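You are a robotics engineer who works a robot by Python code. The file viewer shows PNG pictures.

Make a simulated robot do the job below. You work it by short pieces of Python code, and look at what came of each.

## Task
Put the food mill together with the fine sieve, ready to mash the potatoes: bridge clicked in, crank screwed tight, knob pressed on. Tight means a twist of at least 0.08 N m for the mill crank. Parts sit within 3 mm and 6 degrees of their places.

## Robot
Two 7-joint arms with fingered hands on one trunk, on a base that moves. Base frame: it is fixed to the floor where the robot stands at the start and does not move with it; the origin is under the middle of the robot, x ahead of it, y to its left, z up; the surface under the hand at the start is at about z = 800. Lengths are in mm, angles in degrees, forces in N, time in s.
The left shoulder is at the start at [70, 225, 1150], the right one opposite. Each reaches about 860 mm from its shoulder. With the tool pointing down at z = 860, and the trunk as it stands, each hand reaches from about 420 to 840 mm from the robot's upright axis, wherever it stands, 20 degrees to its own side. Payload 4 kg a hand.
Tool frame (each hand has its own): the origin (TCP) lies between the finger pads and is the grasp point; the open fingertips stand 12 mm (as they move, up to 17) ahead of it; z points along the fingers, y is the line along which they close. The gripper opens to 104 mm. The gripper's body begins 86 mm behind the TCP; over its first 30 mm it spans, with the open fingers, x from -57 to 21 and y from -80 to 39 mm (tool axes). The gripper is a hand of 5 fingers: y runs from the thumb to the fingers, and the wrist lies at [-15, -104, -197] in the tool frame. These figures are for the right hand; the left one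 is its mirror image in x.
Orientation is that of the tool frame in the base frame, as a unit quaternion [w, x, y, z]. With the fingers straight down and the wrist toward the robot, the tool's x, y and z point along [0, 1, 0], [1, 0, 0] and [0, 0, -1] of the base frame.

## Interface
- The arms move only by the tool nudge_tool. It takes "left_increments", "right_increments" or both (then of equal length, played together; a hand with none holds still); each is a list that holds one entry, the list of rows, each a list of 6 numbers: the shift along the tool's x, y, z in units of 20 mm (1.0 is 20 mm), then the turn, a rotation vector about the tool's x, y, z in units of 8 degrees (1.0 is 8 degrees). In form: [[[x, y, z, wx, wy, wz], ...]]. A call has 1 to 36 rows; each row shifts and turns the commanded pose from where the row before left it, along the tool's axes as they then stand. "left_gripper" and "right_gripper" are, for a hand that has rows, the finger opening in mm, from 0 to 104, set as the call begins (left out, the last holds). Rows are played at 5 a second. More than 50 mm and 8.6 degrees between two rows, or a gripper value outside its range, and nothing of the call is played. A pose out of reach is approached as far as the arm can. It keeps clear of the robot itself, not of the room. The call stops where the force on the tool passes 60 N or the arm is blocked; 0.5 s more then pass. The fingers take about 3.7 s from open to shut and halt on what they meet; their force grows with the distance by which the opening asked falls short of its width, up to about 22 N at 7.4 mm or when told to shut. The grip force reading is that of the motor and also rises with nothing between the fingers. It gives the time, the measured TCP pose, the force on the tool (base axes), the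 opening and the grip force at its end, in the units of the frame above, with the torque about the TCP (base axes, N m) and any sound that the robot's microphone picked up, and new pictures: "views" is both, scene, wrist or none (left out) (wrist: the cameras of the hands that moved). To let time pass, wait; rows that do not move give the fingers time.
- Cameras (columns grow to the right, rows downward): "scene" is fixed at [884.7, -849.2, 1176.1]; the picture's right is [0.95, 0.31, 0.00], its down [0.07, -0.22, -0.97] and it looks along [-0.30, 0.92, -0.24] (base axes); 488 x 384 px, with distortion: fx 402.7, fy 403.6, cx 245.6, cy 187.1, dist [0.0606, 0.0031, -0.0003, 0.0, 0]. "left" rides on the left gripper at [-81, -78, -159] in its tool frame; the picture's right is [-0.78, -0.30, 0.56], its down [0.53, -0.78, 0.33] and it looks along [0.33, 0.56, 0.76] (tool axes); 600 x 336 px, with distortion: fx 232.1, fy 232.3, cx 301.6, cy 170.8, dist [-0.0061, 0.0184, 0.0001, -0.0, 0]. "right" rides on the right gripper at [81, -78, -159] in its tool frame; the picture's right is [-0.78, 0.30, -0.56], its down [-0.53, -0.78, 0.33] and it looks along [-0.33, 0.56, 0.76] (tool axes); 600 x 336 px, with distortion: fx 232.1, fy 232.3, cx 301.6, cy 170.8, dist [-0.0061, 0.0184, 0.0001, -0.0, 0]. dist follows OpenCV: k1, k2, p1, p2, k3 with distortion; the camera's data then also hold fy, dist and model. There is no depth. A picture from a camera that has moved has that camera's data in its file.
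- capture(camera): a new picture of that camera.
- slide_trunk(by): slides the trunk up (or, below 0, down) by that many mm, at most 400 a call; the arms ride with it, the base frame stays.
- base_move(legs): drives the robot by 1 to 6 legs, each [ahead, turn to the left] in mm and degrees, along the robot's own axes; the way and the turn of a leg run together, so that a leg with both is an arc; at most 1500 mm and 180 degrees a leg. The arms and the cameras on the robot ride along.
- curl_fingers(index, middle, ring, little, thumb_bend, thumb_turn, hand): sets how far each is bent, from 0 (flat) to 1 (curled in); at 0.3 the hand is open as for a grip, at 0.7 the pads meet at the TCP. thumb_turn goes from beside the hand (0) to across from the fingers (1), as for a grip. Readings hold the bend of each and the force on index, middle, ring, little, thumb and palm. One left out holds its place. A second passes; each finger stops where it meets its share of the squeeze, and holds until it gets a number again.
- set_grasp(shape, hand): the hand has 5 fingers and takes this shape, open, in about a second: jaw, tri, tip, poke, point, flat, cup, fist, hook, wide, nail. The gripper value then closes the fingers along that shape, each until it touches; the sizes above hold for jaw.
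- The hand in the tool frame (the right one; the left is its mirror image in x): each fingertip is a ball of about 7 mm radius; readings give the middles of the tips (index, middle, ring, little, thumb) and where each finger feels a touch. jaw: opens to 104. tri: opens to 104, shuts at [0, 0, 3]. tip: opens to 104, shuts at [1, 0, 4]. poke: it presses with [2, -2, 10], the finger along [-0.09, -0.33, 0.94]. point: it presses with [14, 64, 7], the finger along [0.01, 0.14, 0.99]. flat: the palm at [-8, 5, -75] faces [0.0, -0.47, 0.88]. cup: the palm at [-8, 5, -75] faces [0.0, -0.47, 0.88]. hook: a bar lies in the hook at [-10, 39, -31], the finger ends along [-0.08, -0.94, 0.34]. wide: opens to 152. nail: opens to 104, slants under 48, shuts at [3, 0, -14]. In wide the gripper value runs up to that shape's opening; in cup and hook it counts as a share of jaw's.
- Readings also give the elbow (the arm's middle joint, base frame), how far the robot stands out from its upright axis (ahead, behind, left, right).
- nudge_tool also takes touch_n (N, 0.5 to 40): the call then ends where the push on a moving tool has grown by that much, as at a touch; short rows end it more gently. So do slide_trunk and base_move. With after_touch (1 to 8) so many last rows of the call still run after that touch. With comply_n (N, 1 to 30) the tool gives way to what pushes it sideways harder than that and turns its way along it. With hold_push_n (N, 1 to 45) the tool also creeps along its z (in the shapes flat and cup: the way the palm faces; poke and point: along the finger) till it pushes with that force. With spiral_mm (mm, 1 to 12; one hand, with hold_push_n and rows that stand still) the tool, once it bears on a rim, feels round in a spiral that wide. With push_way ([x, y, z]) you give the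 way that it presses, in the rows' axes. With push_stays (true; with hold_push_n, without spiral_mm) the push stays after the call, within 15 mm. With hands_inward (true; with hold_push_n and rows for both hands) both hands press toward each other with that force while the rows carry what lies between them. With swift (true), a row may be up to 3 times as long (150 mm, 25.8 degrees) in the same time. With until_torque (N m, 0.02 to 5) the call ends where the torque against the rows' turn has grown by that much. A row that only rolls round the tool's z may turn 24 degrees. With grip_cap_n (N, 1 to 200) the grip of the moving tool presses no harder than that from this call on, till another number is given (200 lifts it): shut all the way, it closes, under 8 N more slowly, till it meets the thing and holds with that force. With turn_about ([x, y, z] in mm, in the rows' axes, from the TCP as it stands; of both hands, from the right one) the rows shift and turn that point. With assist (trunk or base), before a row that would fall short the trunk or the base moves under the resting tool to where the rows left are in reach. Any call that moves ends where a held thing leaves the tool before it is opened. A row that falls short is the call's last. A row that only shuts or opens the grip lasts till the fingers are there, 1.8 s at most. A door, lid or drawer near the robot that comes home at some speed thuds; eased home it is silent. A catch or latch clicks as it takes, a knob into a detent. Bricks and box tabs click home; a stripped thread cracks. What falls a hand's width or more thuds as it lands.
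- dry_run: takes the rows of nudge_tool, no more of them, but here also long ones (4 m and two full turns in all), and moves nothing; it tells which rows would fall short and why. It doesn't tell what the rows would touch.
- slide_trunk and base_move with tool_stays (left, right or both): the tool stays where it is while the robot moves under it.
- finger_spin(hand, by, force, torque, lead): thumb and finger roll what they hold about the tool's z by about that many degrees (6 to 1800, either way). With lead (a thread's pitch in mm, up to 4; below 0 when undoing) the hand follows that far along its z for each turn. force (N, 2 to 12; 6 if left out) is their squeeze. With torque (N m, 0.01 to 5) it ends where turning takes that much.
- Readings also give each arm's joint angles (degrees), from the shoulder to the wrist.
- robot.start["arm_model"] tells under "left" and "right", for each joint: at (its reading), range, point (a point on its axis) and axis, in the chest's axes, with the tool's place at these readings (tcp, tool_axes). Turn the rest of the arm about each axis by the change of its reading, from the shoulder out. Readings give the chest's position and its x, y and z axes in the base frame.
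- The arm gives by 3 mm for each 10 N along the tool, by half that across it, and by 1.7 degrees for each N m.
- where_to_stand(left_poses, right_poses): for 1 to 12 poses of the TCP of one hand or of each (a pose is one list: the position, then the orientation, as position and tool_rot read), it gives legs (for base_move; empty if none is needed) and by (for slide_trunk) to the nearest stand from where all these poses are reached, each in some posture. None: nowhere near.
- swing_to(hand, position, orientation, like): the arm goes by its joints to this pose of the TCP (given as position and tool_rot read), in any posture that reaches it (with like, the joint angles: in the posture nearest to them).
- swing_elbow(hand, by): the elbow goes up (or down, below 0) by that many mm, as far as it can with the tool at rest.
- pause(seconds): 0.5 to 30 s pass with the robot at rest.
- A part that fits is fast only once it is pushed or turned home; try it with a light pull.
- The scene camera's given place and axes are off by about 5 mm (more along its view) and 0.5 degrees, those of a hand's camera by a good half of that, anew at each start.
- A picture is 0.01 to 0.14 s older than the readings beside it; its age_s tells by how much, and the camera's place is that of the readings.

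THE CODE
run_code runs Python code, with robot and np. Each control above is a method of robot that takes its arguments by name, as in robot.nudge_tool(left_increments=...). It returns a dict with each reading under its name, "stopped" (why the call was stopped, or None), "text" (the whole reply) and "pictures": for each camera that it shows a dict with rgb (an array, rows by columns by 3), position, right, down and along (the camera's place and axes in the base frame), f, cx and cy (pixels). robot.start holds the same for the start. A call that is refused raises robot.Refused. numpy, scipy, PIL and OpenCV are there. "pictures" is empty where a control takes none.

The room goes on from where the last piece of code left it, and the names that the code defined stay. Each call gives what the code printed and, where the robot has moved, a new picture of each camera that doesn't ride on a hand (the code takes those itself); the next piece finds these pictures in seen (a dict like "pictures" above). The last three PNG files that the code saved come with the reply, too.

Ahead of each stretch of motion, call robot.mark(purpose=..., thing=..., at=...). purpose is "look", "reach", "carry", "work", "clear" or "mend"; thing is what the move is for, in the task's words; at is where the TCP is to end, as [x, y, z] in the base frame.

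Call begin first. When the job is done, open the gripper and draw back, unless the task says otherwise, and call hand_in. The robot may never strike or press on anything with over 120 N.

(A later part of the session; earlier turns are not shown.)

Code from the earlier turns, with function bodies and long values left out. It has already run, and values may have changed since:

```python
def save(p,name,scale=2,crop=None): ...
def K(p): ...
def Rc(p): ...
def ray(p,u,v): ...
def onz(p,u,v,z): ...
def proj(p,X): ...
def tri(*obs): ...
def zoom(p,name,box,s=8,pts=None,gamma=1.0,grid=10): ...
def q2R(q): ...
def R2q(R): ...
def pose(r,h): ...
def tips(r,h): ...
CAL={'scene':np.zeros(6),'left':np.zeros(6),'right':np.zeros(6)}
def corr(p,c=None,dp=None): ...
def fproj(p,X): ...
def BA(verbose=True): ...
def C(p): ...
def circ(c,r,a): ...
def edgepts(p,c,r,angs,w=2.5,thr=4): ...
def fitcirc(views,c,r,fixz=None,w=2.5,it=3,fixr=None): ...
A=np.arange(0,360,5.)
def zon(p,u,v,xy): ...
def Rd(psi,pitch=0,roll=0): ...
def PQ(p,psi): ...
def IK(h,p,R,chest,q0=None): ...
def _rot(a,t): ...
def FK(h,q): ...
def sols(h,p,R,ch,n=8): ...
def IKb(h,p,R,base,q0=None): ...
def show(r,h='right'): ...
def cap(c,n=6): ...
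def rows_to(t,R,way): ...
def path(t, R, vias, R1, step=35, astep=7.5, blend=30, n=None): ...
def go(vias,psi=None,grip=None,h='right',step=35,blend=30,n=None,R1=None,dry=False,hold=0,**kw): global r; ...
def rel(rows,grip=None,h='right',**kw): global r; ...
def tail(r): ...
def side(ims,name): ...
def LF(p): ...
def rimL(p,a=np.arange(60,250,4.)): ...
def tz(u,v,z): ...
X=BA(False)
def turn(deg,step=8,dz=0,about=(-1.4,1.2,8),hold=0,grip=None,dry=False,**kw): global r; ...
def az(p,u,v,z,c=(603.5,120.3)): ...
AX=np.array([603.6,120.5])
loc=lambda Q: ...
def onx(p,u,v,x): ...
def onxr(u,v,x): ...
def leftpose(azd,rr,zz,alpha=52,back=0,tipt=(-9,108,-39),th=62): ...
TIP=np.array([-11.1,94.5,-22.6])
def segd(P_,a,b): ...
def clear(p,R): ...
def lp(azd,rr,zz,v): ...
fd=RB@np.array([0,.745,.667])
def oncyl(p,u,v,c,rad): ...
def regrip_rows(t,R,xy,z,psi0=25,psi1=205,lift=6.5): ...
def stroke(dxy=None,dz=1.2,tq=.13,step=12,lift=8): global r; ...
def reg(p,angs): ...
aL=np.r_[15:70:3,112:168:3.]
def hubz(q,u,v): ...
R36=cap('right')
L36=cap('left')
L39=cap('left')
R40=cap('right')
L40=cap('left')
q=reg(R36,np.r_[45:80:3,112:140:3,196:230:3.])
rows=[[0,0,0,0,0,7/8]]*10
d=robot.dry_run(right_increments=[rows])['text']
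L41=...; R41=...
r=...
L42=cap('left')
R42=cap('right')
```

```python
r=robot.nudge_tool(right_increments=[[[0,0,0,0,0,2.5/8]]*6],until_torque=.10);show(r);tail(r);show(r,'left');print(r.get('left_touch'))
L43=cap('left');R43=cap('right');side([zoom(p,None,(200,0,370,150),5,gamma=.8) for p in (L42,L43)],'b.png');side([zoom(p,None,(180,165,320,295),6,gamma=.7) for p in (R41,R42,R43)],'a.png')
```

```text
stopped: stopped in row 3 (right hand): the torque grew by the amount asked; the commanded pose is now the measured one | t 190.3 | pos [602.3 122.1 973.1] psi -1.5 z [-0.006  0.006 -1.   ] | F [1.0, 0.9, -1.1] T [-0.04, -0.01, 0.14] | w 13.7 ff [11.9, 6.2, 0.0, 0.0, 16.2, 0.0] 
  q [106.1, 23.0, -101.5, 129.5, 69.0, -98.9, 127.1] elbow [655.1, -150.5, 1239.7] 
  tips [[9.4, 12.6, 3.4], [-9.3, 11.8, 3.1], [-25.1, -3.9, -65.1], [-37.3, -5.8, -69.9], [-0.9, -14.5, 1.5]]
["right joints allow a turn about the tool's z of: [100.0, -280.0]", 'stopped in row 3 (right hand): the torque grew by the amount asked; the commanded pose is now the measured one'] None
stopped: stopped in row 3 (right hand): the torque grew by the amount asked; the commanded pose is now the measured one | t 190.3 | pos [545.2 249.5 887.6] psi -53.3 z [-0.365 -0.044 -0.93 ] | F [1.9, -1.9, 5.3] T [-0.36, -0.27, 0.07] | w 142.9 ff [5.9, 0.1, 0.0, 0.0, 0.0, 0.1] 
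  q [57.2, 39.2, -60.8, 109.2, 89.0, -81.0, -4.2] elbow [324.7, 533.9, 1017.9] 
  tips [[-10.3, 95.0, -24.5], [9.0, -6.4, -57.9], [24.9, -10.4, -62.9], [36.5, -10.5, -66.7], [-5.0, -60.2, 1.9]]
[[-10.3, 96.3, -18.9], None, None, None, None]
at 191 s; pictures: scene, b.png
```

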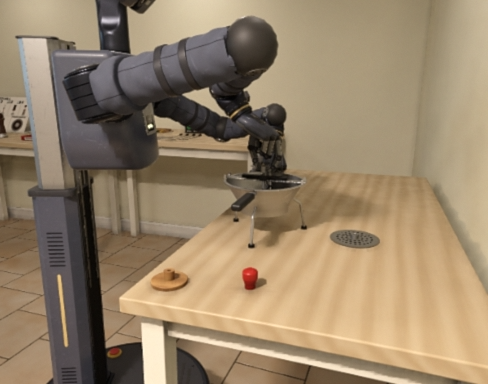

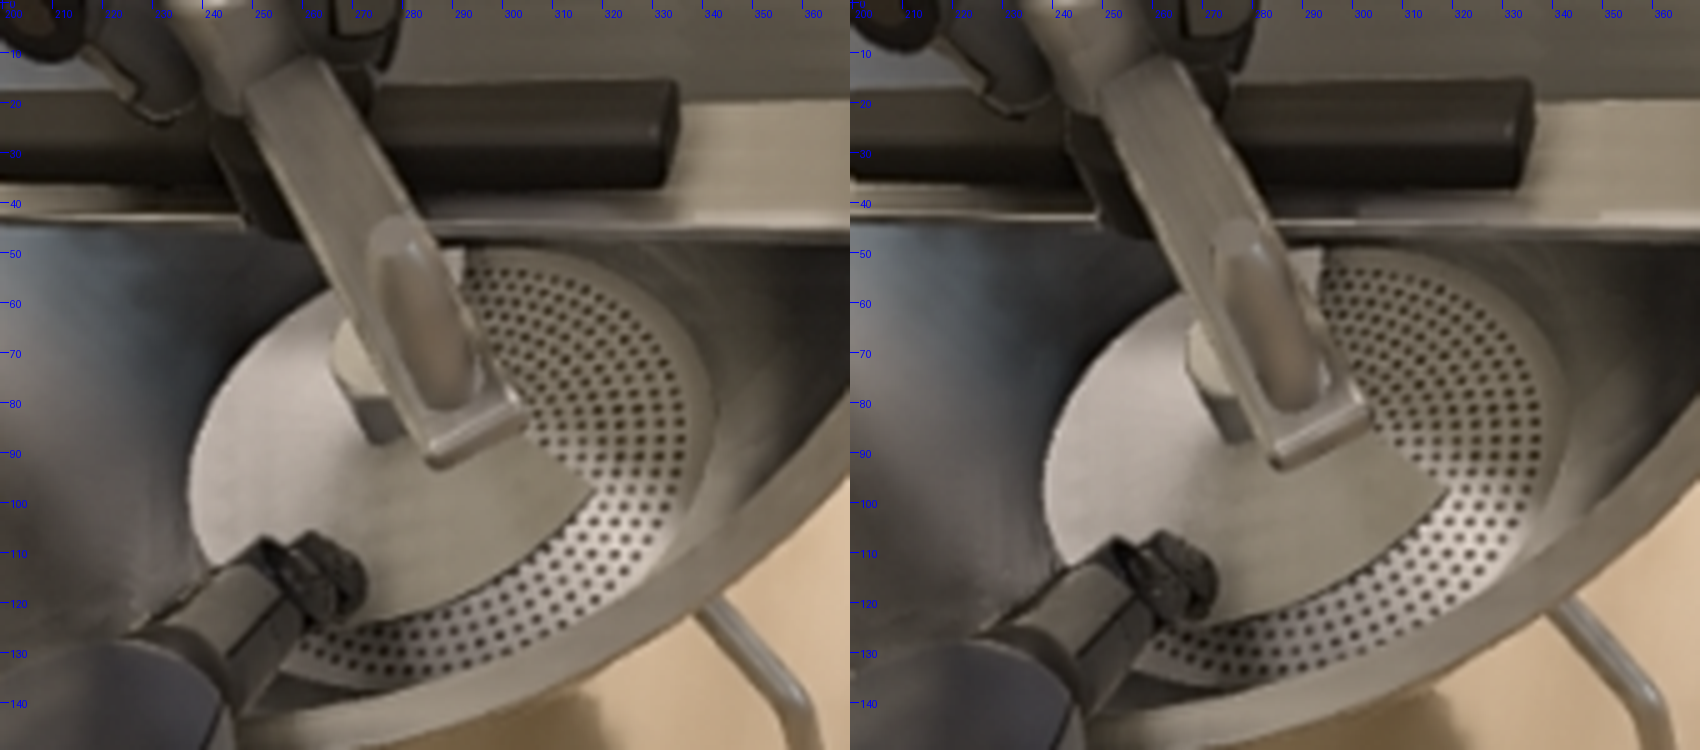

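```python
print('crank az',az(C(L43),276.7,46.5,985))
tl_,Rl_=pose(r,'left')
RF=Rd(-72,pitch=-14);pF=np.array([480,400,1085.])-RF@[-81,-78,-159]
Lm=Rc(L43)@Rl_;q=dict(L43);q['position']=pF+RF@[-81,-78,-159];q['right'],q['down'],q['along']=Lm@RF.T
pin=np.array([AX[0]+75*np.cos(np.radians(149)),AX[1]+75*np.sin(np.radians(149)),985])
print(pF,'tip',pF+RF@TIP,proj(q,[pin,pin+[0,0,40],[*AX,970]]))
p1=tl_+[0,0,5]-fd*2
w=[(p1,Rl_)]+[(p1-fd*s,Rl_) for s in (8,22,42,65)]
wt=path(w[-1][0]+Rl_@TIP,Rl_,[w[-1][0]+Rl_@TIP-fd*35,pF+RF@TIP],RF,n=6);w+=[(p-R@TIP,R) for p,R in wt]
print([round(float(min(clear(p,R).values())),1) for p,R in w])
lrows=rows_to(tl_,Rl_,w);rrows=[[0.]*6]*5+[[0,0,0,0,0,-3.5/8]]*6
d=robot.dry_run(left_increments=[lrows],right_increments=[rrows])['text'];print(d)
if d.startswith('every row'):
    robot.mark(purpose='clear',thing='mill blade',at=[float(x) for x in pF])
    r=robot.nudge_tool(left_increments=[lrows],right_increments=[rrows]);show(r);tail(r);show(r,'left')
    r44=r;R44=cap('right');L44=cap('left');save(R44,'a.png',2.5);save(L44,'b.png',2.5)
```

```text
crank az (128.6, 75.0)
[592.30944995 316.46856099 949.59288738] tip [608.39787096 231.03313797 994.38318993] [[337.51424156  47.18212521]
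 [314.55177663  10.15283069]
 [300.34077647  71.6605161 ]]
[1.8, 1.4, 0.5, 1.1, 3.3, 4.6, 11.0, 18.3, 24.0, 24.1, 24.4]
every row is in reach
left fingertips at the last pose, as now bent (base frame): [[612.0, 230.0, 993.0], [595.0, 338.0, 1002.0], [609.0, 347.0, 1006.0], [620.0, 351.0, 1010.0], [569.0, 370.0, 932.0]]
right fingertips at the last pose, as now bent (base frame): [[611.0, 135.0, 969.0], [617.0, 118.0, 969.0], [608.0, 97.0, 1037.0], [610.0, 85.0, 1042.0], [589.0, 118.0, 970.0]]
stopped: None | t 193.2 | pos [603.  121.6 971.3] psi 19.3 z [-0.008  0.003 -1.   ] | F [1.1, -0.5, -0.5] T [-0.04, -0.02, -0.03] | w 13.2 ff [8.7, 8.2, 0.1, 0.0, 15.1, 0.0] 
  q [106.0, 30.9, -101.9, 134.1, 61.7, -87.2, 106.9] elbow [652.9, -195.7, 1232.6] 
  tips [[9.1, 12.4, 2.2], [-9.4, 11.7, 3.6], [-25.1, -3.9, -65.1], [-37.3, -5.8, -69.9], [-1.9, -15.0, 3.1]]
["right joints allow a turn about the tool's z of: [120.0, -260.0]"] None
stopped: None | t 193.2 | pos [592.6 316.7 944.7] psi -72.2 z [ 0.058 -0.216 -0.975] | F [-0.4, 0.0, -0.1] T [-0.01, 0.01, 0.01] | w 140.9 ff [0.1, 0.1, 0.0, 0.0, 0.0, 0.0] 
  q [52.1, 46.1, -44.9, 102.1, 105.3, -76.3, -48.6] elbow [281.2, 554.5, 1018.8] 
  tips [[-10.6, 93.8, -21.1], [9.0, -6.4, -57.9], [24.9, -10.4, -62.9], [36.5, -10.5, -66.7], [-5.0, -60.2, 1.9]]
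at 193 s; pictures: scene, a.png, b.png
```

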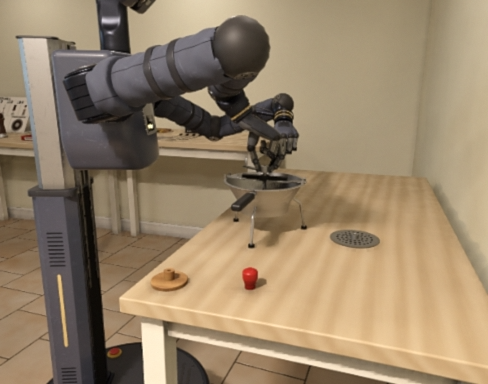

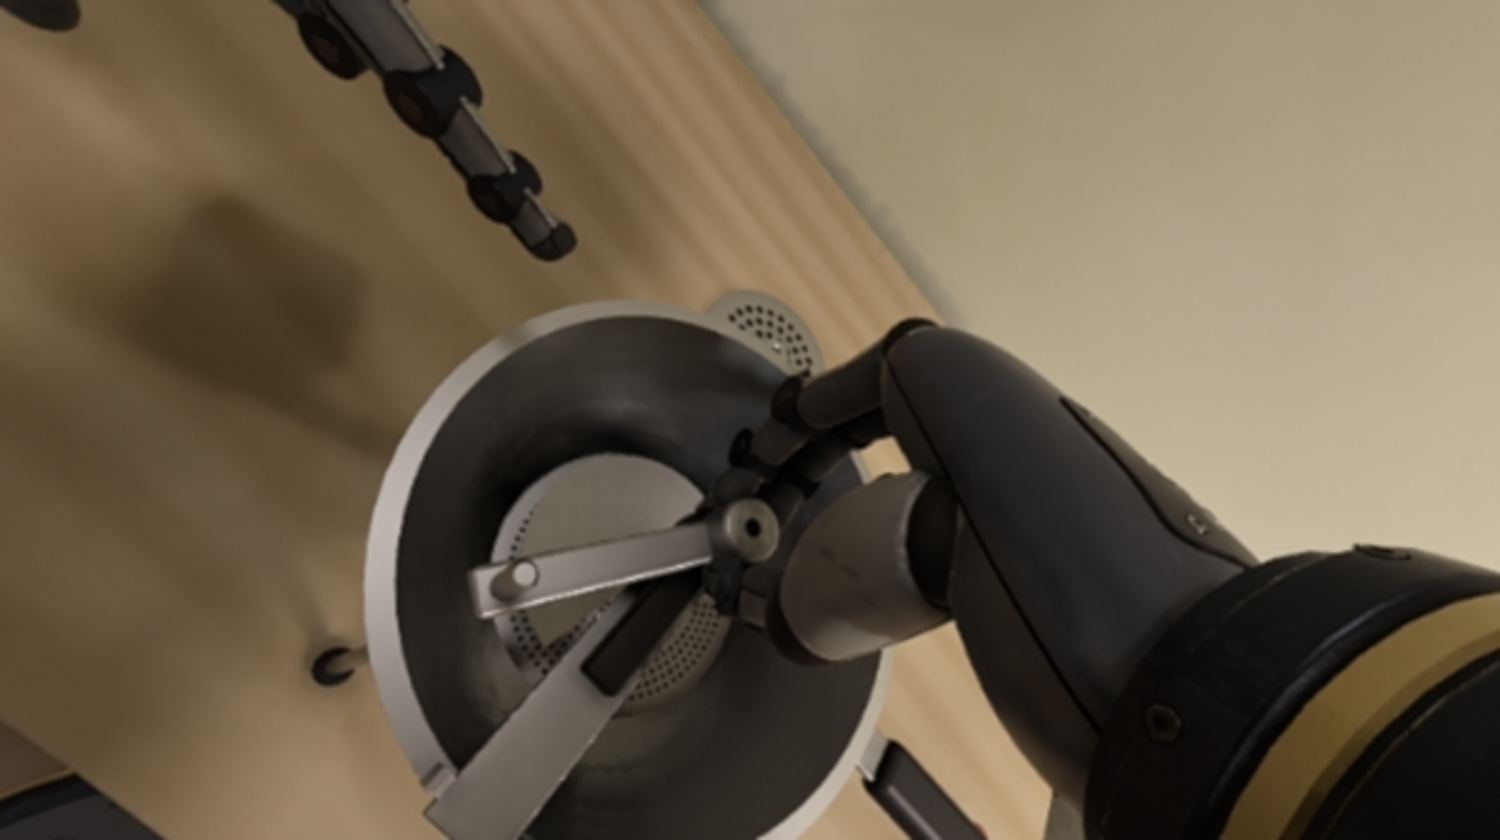

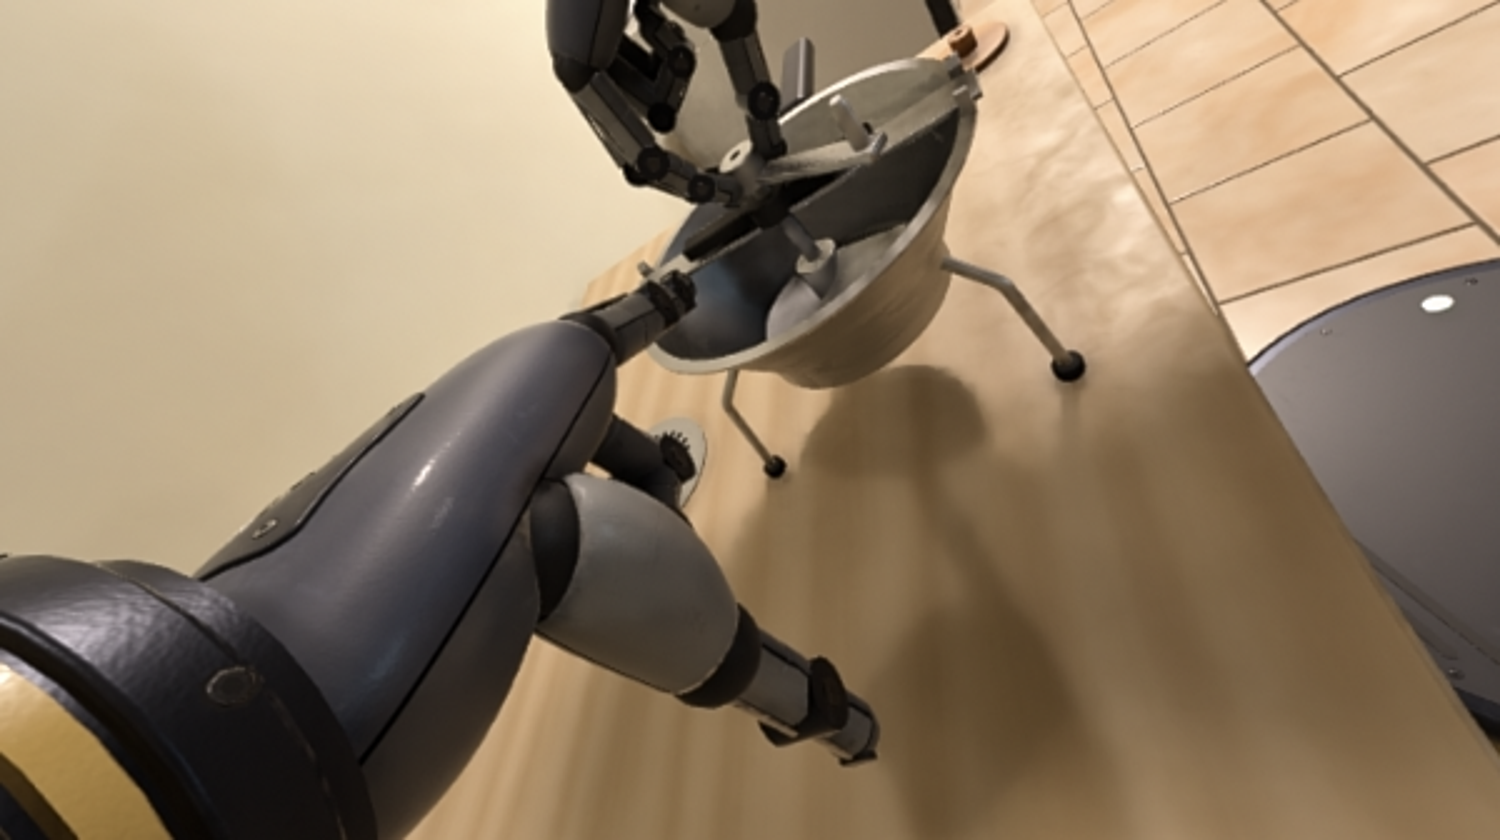

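```python
print('crank az',az(C(R44),210,229,985),'high end',az(C(R44),218.5,258,901))
robot.mark(purpose='clear',thing='crank',at=[603,121,1020])
rel([[0,0,0]],grip=46)
k=X['knobtop'];print(k)
robot.mark(purpose='reach',thing='knob',at=[k[0],k[1],832])
t,R=pose(r,'right')
v=[[t[0],t[1],1035],[k[0]+12,k[1]+25,1010],[k[0],k[1]-.5,930],[k[0],k[1]-.5,856]]
go(v,55,blend=40,dry=True)
go(v,55,blend=40)
r45=r;R45=cap('right');L45=cap('left');S45=cap('scene')
zoom(R45,'a.png',(230,160,340,270),9,proj(C(R45),[k,[k[0],k[1],800]]),gamma=.8);zoom(L45,'b.png',(250,10,400,130),8,gamma=.8);zoom(S45,'c.png',(215,135,315,300),6,gamma=.8)
```

```text
crank az (146.2, 74.1) high end (168.4, 52.5)
stopped: None | t 194.9 | pos [602.6 121.3 971.3] psi 19.2 z [-0.008  0.006 -1.   ] | F [-0.3, -0.1, 0.1] T [0.01, 0.0, -0.03] | w 46.7 ff [0.0, 0.1, 0.0, 0.1, 0.0, 0.0] 
  q [106.0, 30.9, -101.9, 134.1, 61.7, -87.3, 107.1] elbow [652.9, -195.7, 1232.6] 
  tips [[8.0, 30.2, 3.9], [-9.1, 30.6, 4.0], [-25.4, -7.1, -55.9], [-36.0, -8.5, -61.8], [0.0, -30.6, 2.8]]
[ 664.29721987 -178.90065397  835.83483603]
18 every row is in reach
right fingertips at the last pose, as now bent (base frame): [[675.0, -149.0, 853.0], [690.0, -159.0, 853.0], [682.0, -199.0, 913.0], [691.0, -206.0, 919.0], [648.0, -204.0, 854.0]]
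stopped: None | t 199.1 | pos [ 667.2 -178.   857.8] psi 55.0 z [-0.003 -0.003 -1.   ] | F [-0.9, 0.3, -1.0] T [0.0, -0.04, -0.01] | w 47.0 ff [0.1, 0.1, 0.1, 0.0, 0.0, 0.0] 
  q [100.2, 102.5, -119.3, 126.1, 84.7, -39.7, -13.3] elbow [397.2, -477.0, 1135.3] 
  tips [[9.1, 29.6, 2.7], [-9.1, 30.6, 4.0], [-24.8, -6.6, -55.0], [-36.0, -8.5, -61.8], [0.0, -30.6, 2.8]]
at 199 s; pictures: scene, a.png, b.png, c.png
```

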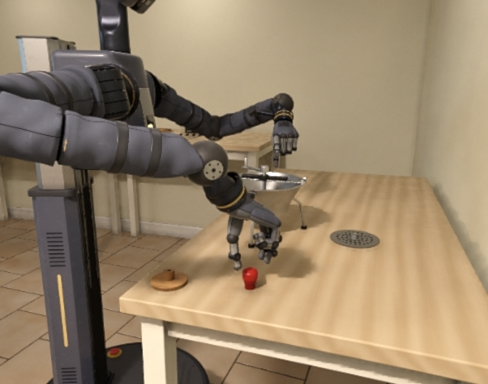

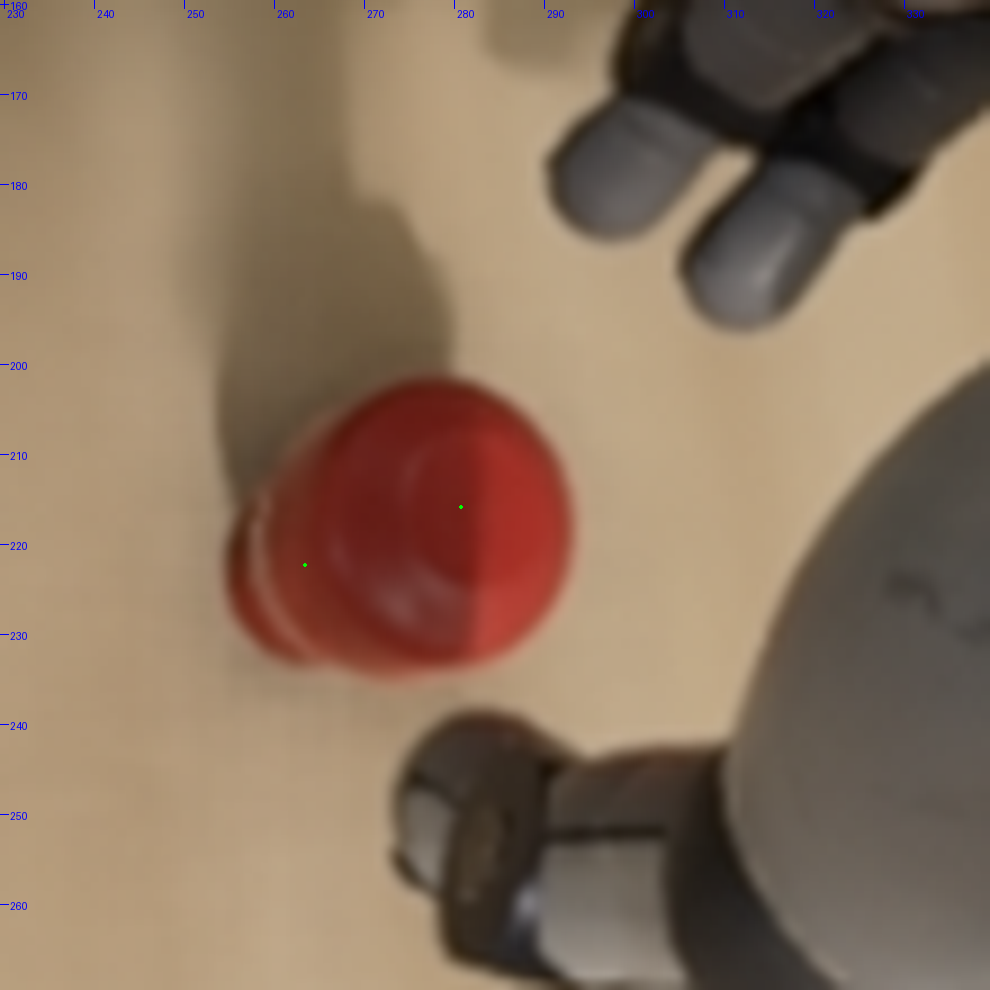

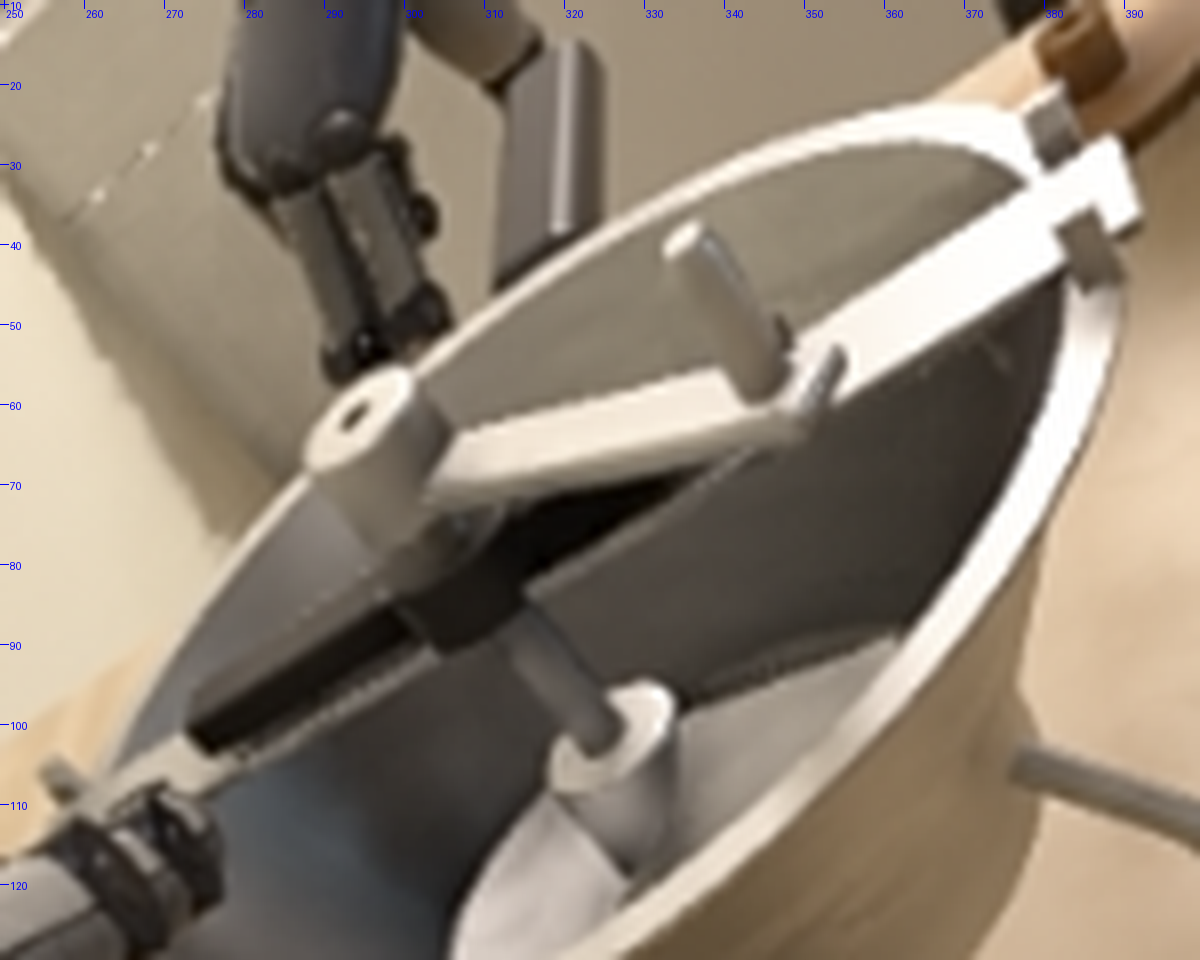

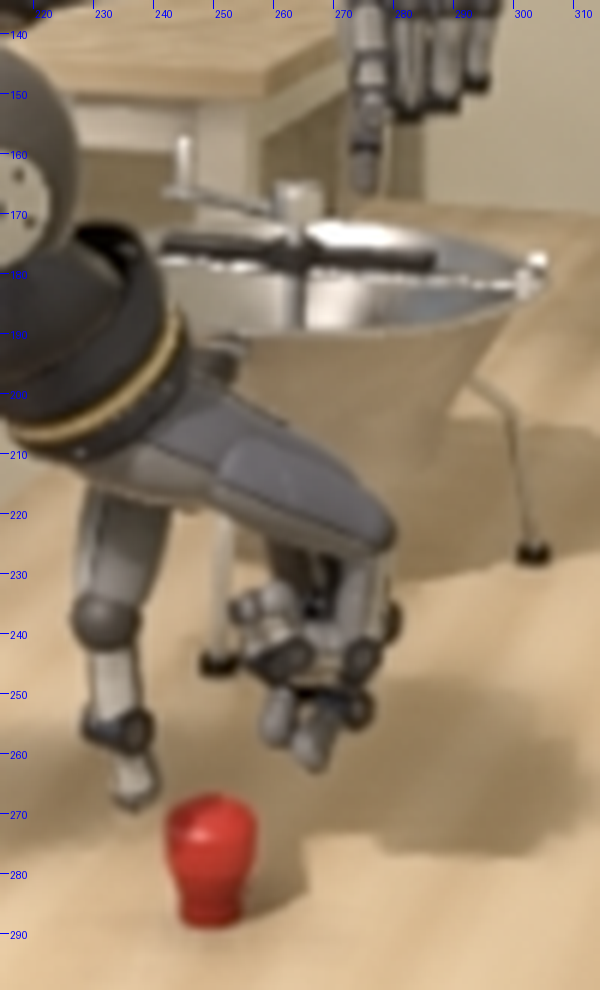

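```python
kc=(tz(282,216,21)+tz(277.5,217.5,28.5))/2;print(kc,tz(282,216,21))
rel([[kc[0]/3,(kc[1]-.5)/3,5]]*3+[[0,0,5],[0,0,3.5],[0,0,2]],touch_n=2.5)
rel([[0,0,0]]*5,grip=16);tail(r);print(r.get('right_touch'))
r46=r;R46=cap('right');S46=cap('scene')
zoom(R46,'a.png',(240,160,350,270),9,gamma=.8);zoom(S46,'c.png',(220,240,290,300),12,gamma=.8)
Lq=reg(L45,np.r_[70:165:3,195:300:3.])
print('pin',tri((Lq,334.8,39.3),(C(S45),245,157.3)),onz(Lq,334.8,39.3,985),tri((Lq,334.8,39.3),(reg(R44,np.r_[45:140:3,196:225:3.]),210,229)),'hub',tri((Lq,293.7,61.4),(C(S45),264.2,165.3)))
```

```text
[ 1.9854079  -1.46667181 24.75      ] [ 1.76727216 -1.35060791 21.        ]
stopped: None | t 200.6 | pos [ 663.9 -178.9  830.7] psi 55.0 z [-0.001 -0.004 -1.   ] | F [0.4, 0.3, 0.1] T [-0.04, 0.0, -0.01] | w 47.0 ff [0.1, 0.0, 0.1, 0.0, 0.1, 0.0] 
  q [97.5, 101.0, -122.5, 125.1, 81.5, -34.1, -12.3] elbow [408.0, -474.0, 1136.1] 
  tips [[9.1, 29.6, 2.7], [-9.1, 30.6, 4.0], [-24.8, -6.6, -55.0], [-36.0, -8.5, -61.8], [0.0, -30.6, 2.8]]
stopped: None | t 202.3 | pos [ 663.7 -178.9  830.7] psi 55.0 z [-0.001 -0.004 -1.   ] | F [-0.2, -0.2, 0.2] T [0.0, 0.02, 0.04] | w 23.5 ff [5.6, 7.7, 0.0, 0.0, 12.8, 0.0] 
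  q [97.5, 101.0, -122.5, 125.1, 81.5, -34.2, -12.3] elbow [408.0, -474.0, 1136.1] 
  tips [[9.1, 17.2, 2.7], [-8.2, 17.8, 4.1], [-24.9, -7.5, -62.8], [-35.7, -7.5, -67.7], [-0.2, -18.9, 1.4]]
["right joints allow a turn about the tool's z of: [140.0, -190.0]"] [0.03, 0.04, 0.06]
[[6.8, 12.8, 4.0], [-6.0, 13.8, 5.3], None, None, [0.9, -14.3, 2.9]]
pin (array([538.07972828, 165.60515275, 986.20079508]), [0.45675481374437693, 0.45675481374433047]) [538.39148907 162.28667687 985.        ] (array([539.59884197, 161.05866879, 984.68665374]), [0.9296046959638454, 0.9296046959638248]) hub (array([602.93063477, 123.60662259, 975.92827303]), [1.5342877338627439, 1.5342877338626386])
at 202 s; pictures: scene, a.png, c.png
```

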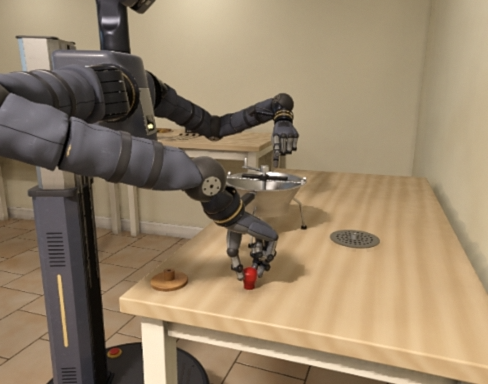

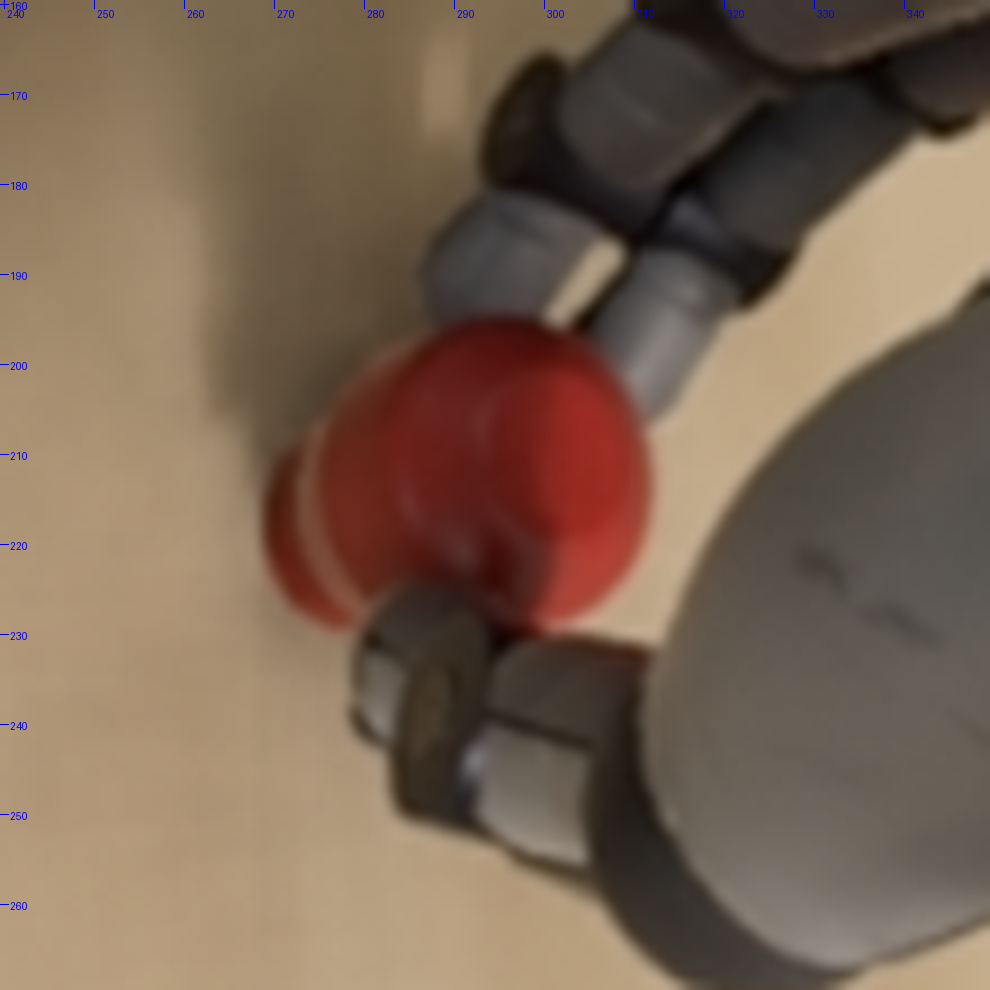

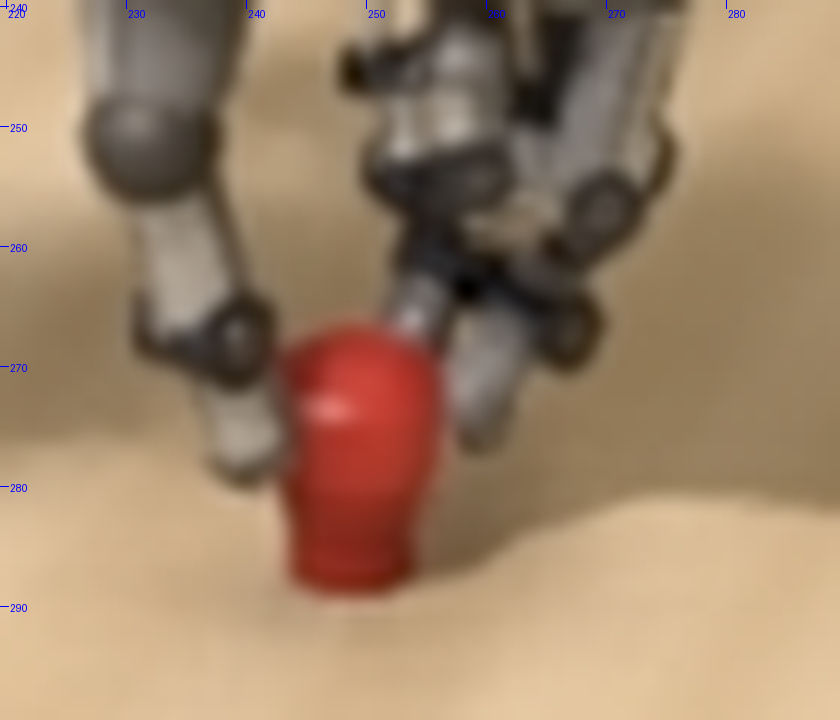

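```python
robot.mark(purpose='carry',thing='knob',at=[539.5,162,995])
t,R=pose(r,'right')
v=[[t[0]+3,t[1],985],[590,50,1062],[539.3,162.3,1062],[539.3,162.3,1025]]
go(v,80,blend=45,dry=True)
go(v,80,blend=45)
r47=r;R47=cap('right');L47=cap('left');S47=cap('scene')
side([zoom(p,None,(240,160,350,270),8,gamma=.8) for p in (R46,R47)],'a.png');zoom(L47,'b.png',(280,0,380,80),12,gamma=.8);zoom(S47,'c.png',(215,120,295,190),12,gamma=.8)
```

```text
20 every row is in reach
right fingertips at the last pose, as now bent (base frame): [[531.0, 180.0, 1023.0], [549.0, 177.0, 1022.0], [560.0, 150.0, 1089.0], [571.0, 148.0, 1094.0], [533.0, 142.0, 1024.0]]
stopped: None | t 206.8 | pos [ 536.9  160.6 1025.8] psi 80.1 z [ 0.001  0.008 -1.   ] | F [0.7, 0.1, -0.2] T [0.03, -0.01, 0.03] | w 22.8 ff [5.1, 6.3, 0.0, 0.0, 11.4, 0.1] 
  q [112.5, 37.4, -98.1, 132.4, 82.8, -52.5, 42.6] elbow [635.9, -240.8, 1257.7] 
  tips [[9.1, 17.2, 2.7], [-8.2, 17.8, 4.1], [-25.0, -4.9, -64.9], [-36.5, -6.3, -69.8], [0.4, -18.3, 2.7]]
at 207 s; pictures: scene, a.png, b.png, c.png
```

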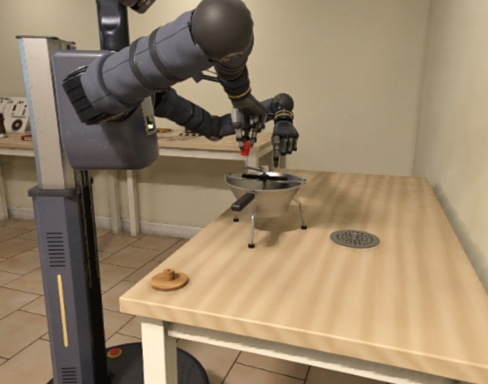

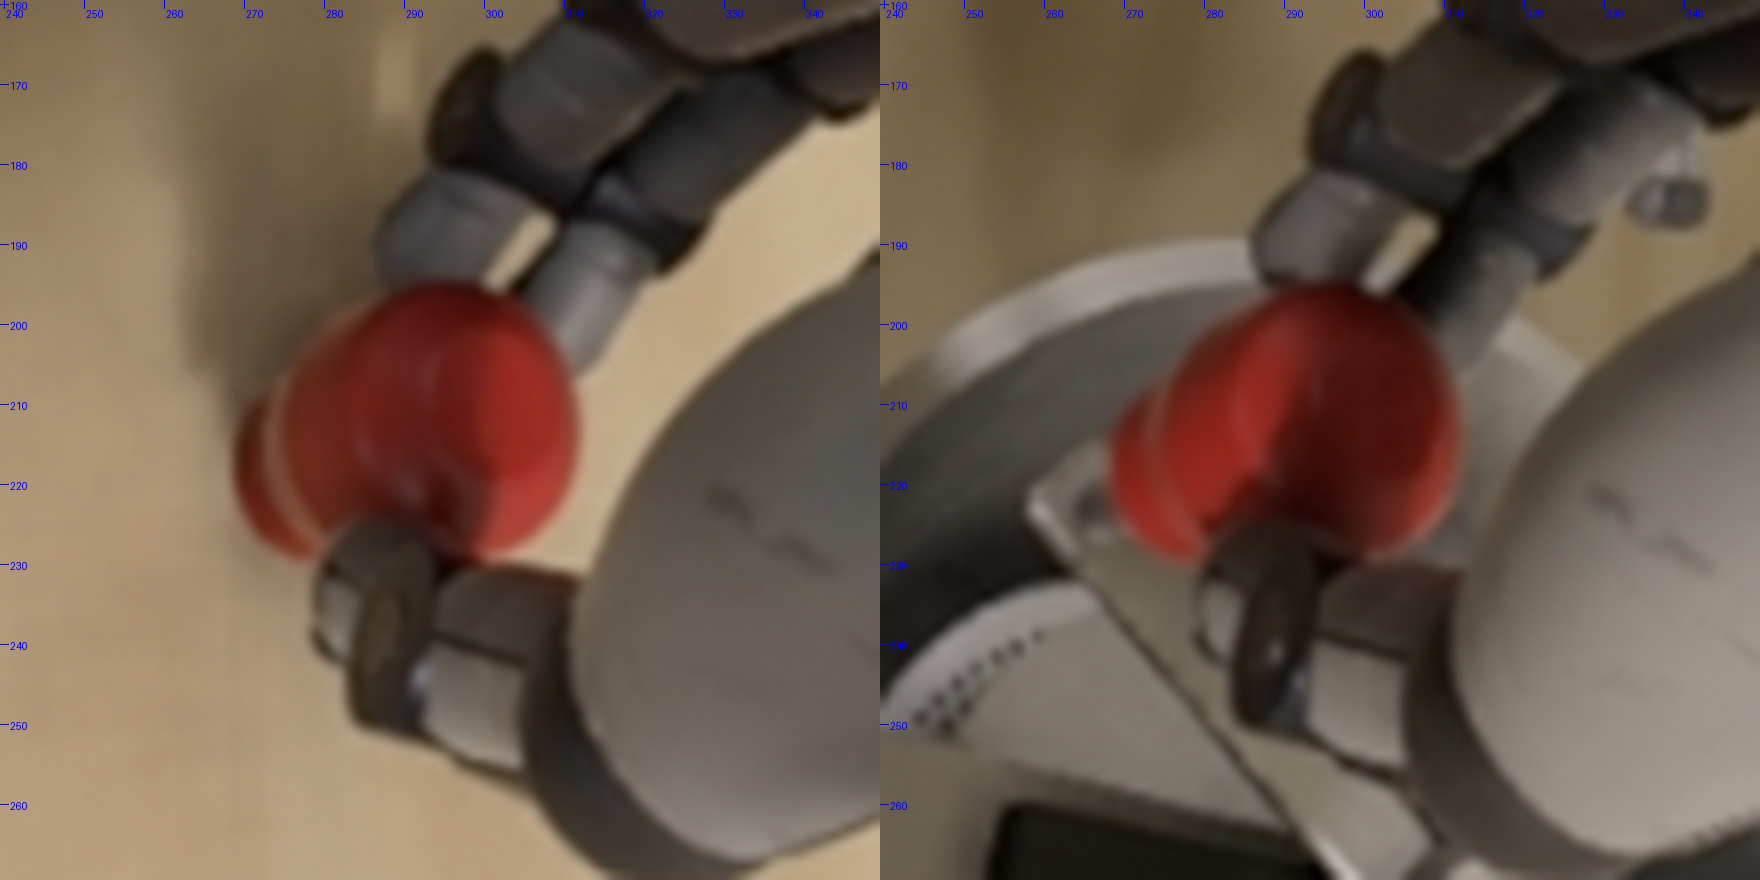

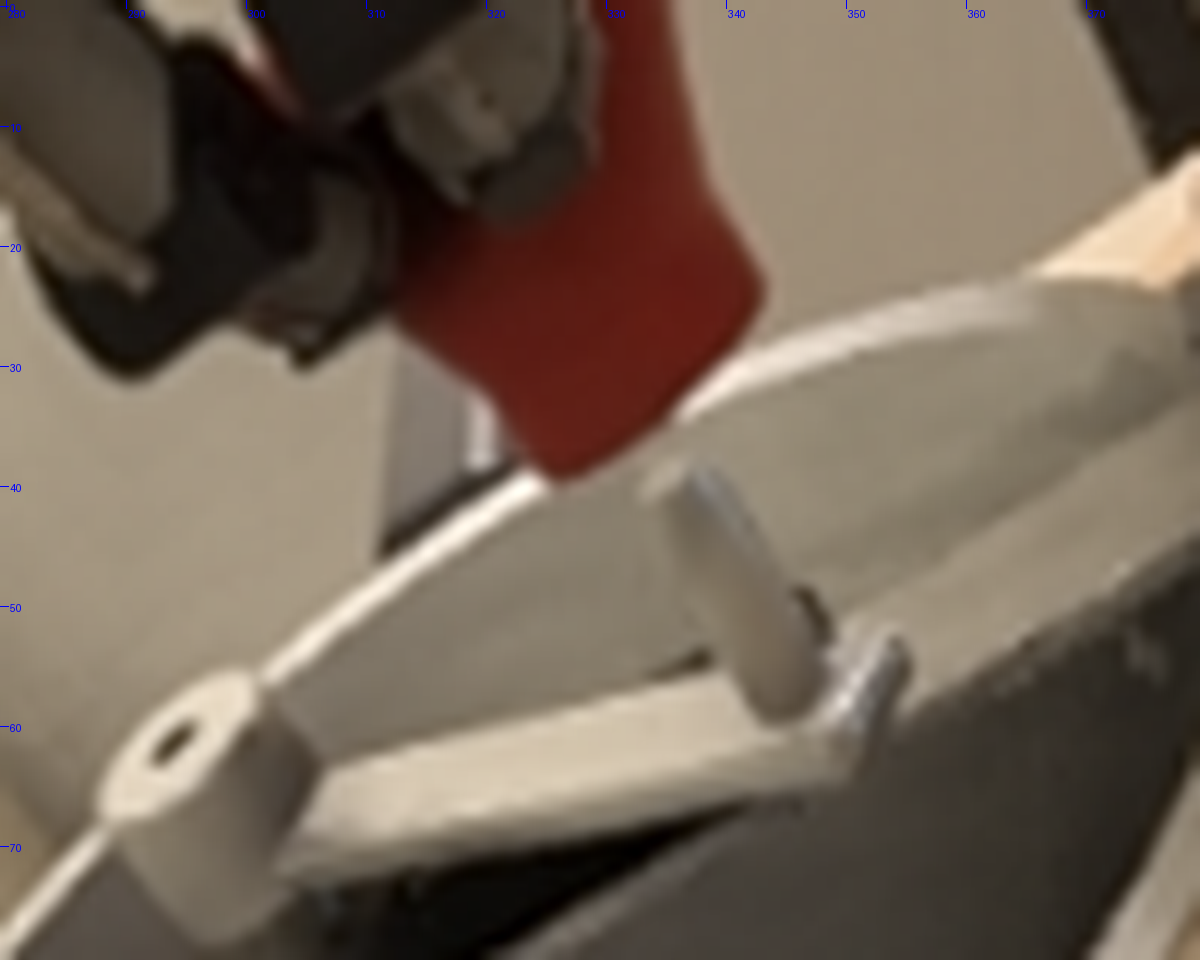

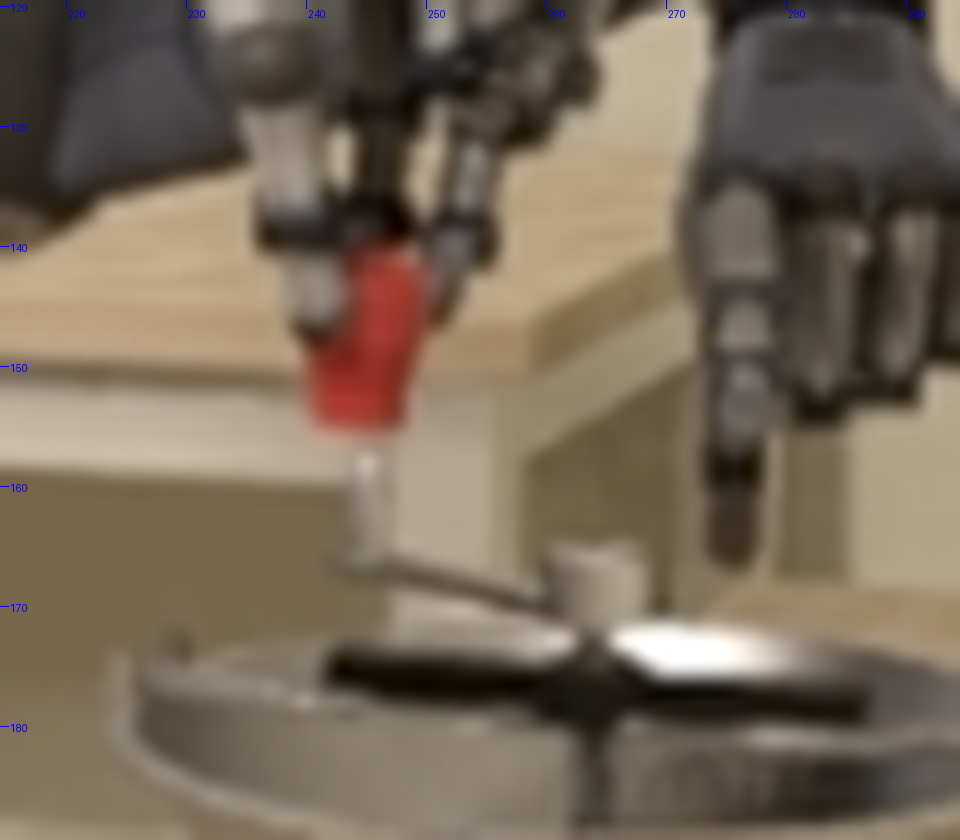

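```python
Lq=reg(L47,np.r_[70:165:3,195:235:3.]);Rq=reg(R47,np.r_[125:165:3,195:290:3.])
def asraw(q):
    q=dict(q);q['cam']='none';q.pop('dp',None);return q
CAL['none']=np.zeros(6)
kb=fitcirc([(asraw(Rq),np.arange(150,285,6.))],[537.5,161,995],10.3,fixz=995,fixr=10.3,w=2.5);print(kb,proj(Rq,kb[0][:3]))
u=proj(Rq,kb[0][:3])[0]
KB=tri((Lq,334.4,31.3),(Rq,*u));PB=tri((Lq,344.8,55.8),(Rq,267,223.3));print('knob',KB,'pin base',PB,'pin top',onz(Lq,334.8,39.3,PB[0][2]+21))
print('scene',zon(S47,244.3,155,PB[0][:2]),zon(S47,245.1,157.3,PB[0][:2]))
pts=np.vstack([circ(KB[0],10.3,A[::3]),circ(PB[0],4,A[::6])])
zoom(R47,'a.png',(250,200,300,245),18,proj(Rq,pts),gamma=.7);zoom(L47,'b.png',(310,10,365,70),15,proj(Lq,pts),gamma=.8)
```

```text
(array([534.9 , 158.89, 995.  ,  10.3 ]), 0.07, 23) [[278.12167999 218.35838748]]
knob (array([536.47474628, 160.09429798, 991.38412266]), [0.15812978849765882, 0.1581297884977684]) pin base (array([538.90643961, 160.34426915, 964.84997374]), [0.6595412300515824, 0.6595412300516882]) pin top [539.11145919 162.61700404 985.84997374]
scene (np.float64(993.2), 0.5) (np.float64(987.0), -1.6)
at 207 s; pictures: a.png, b.png
```

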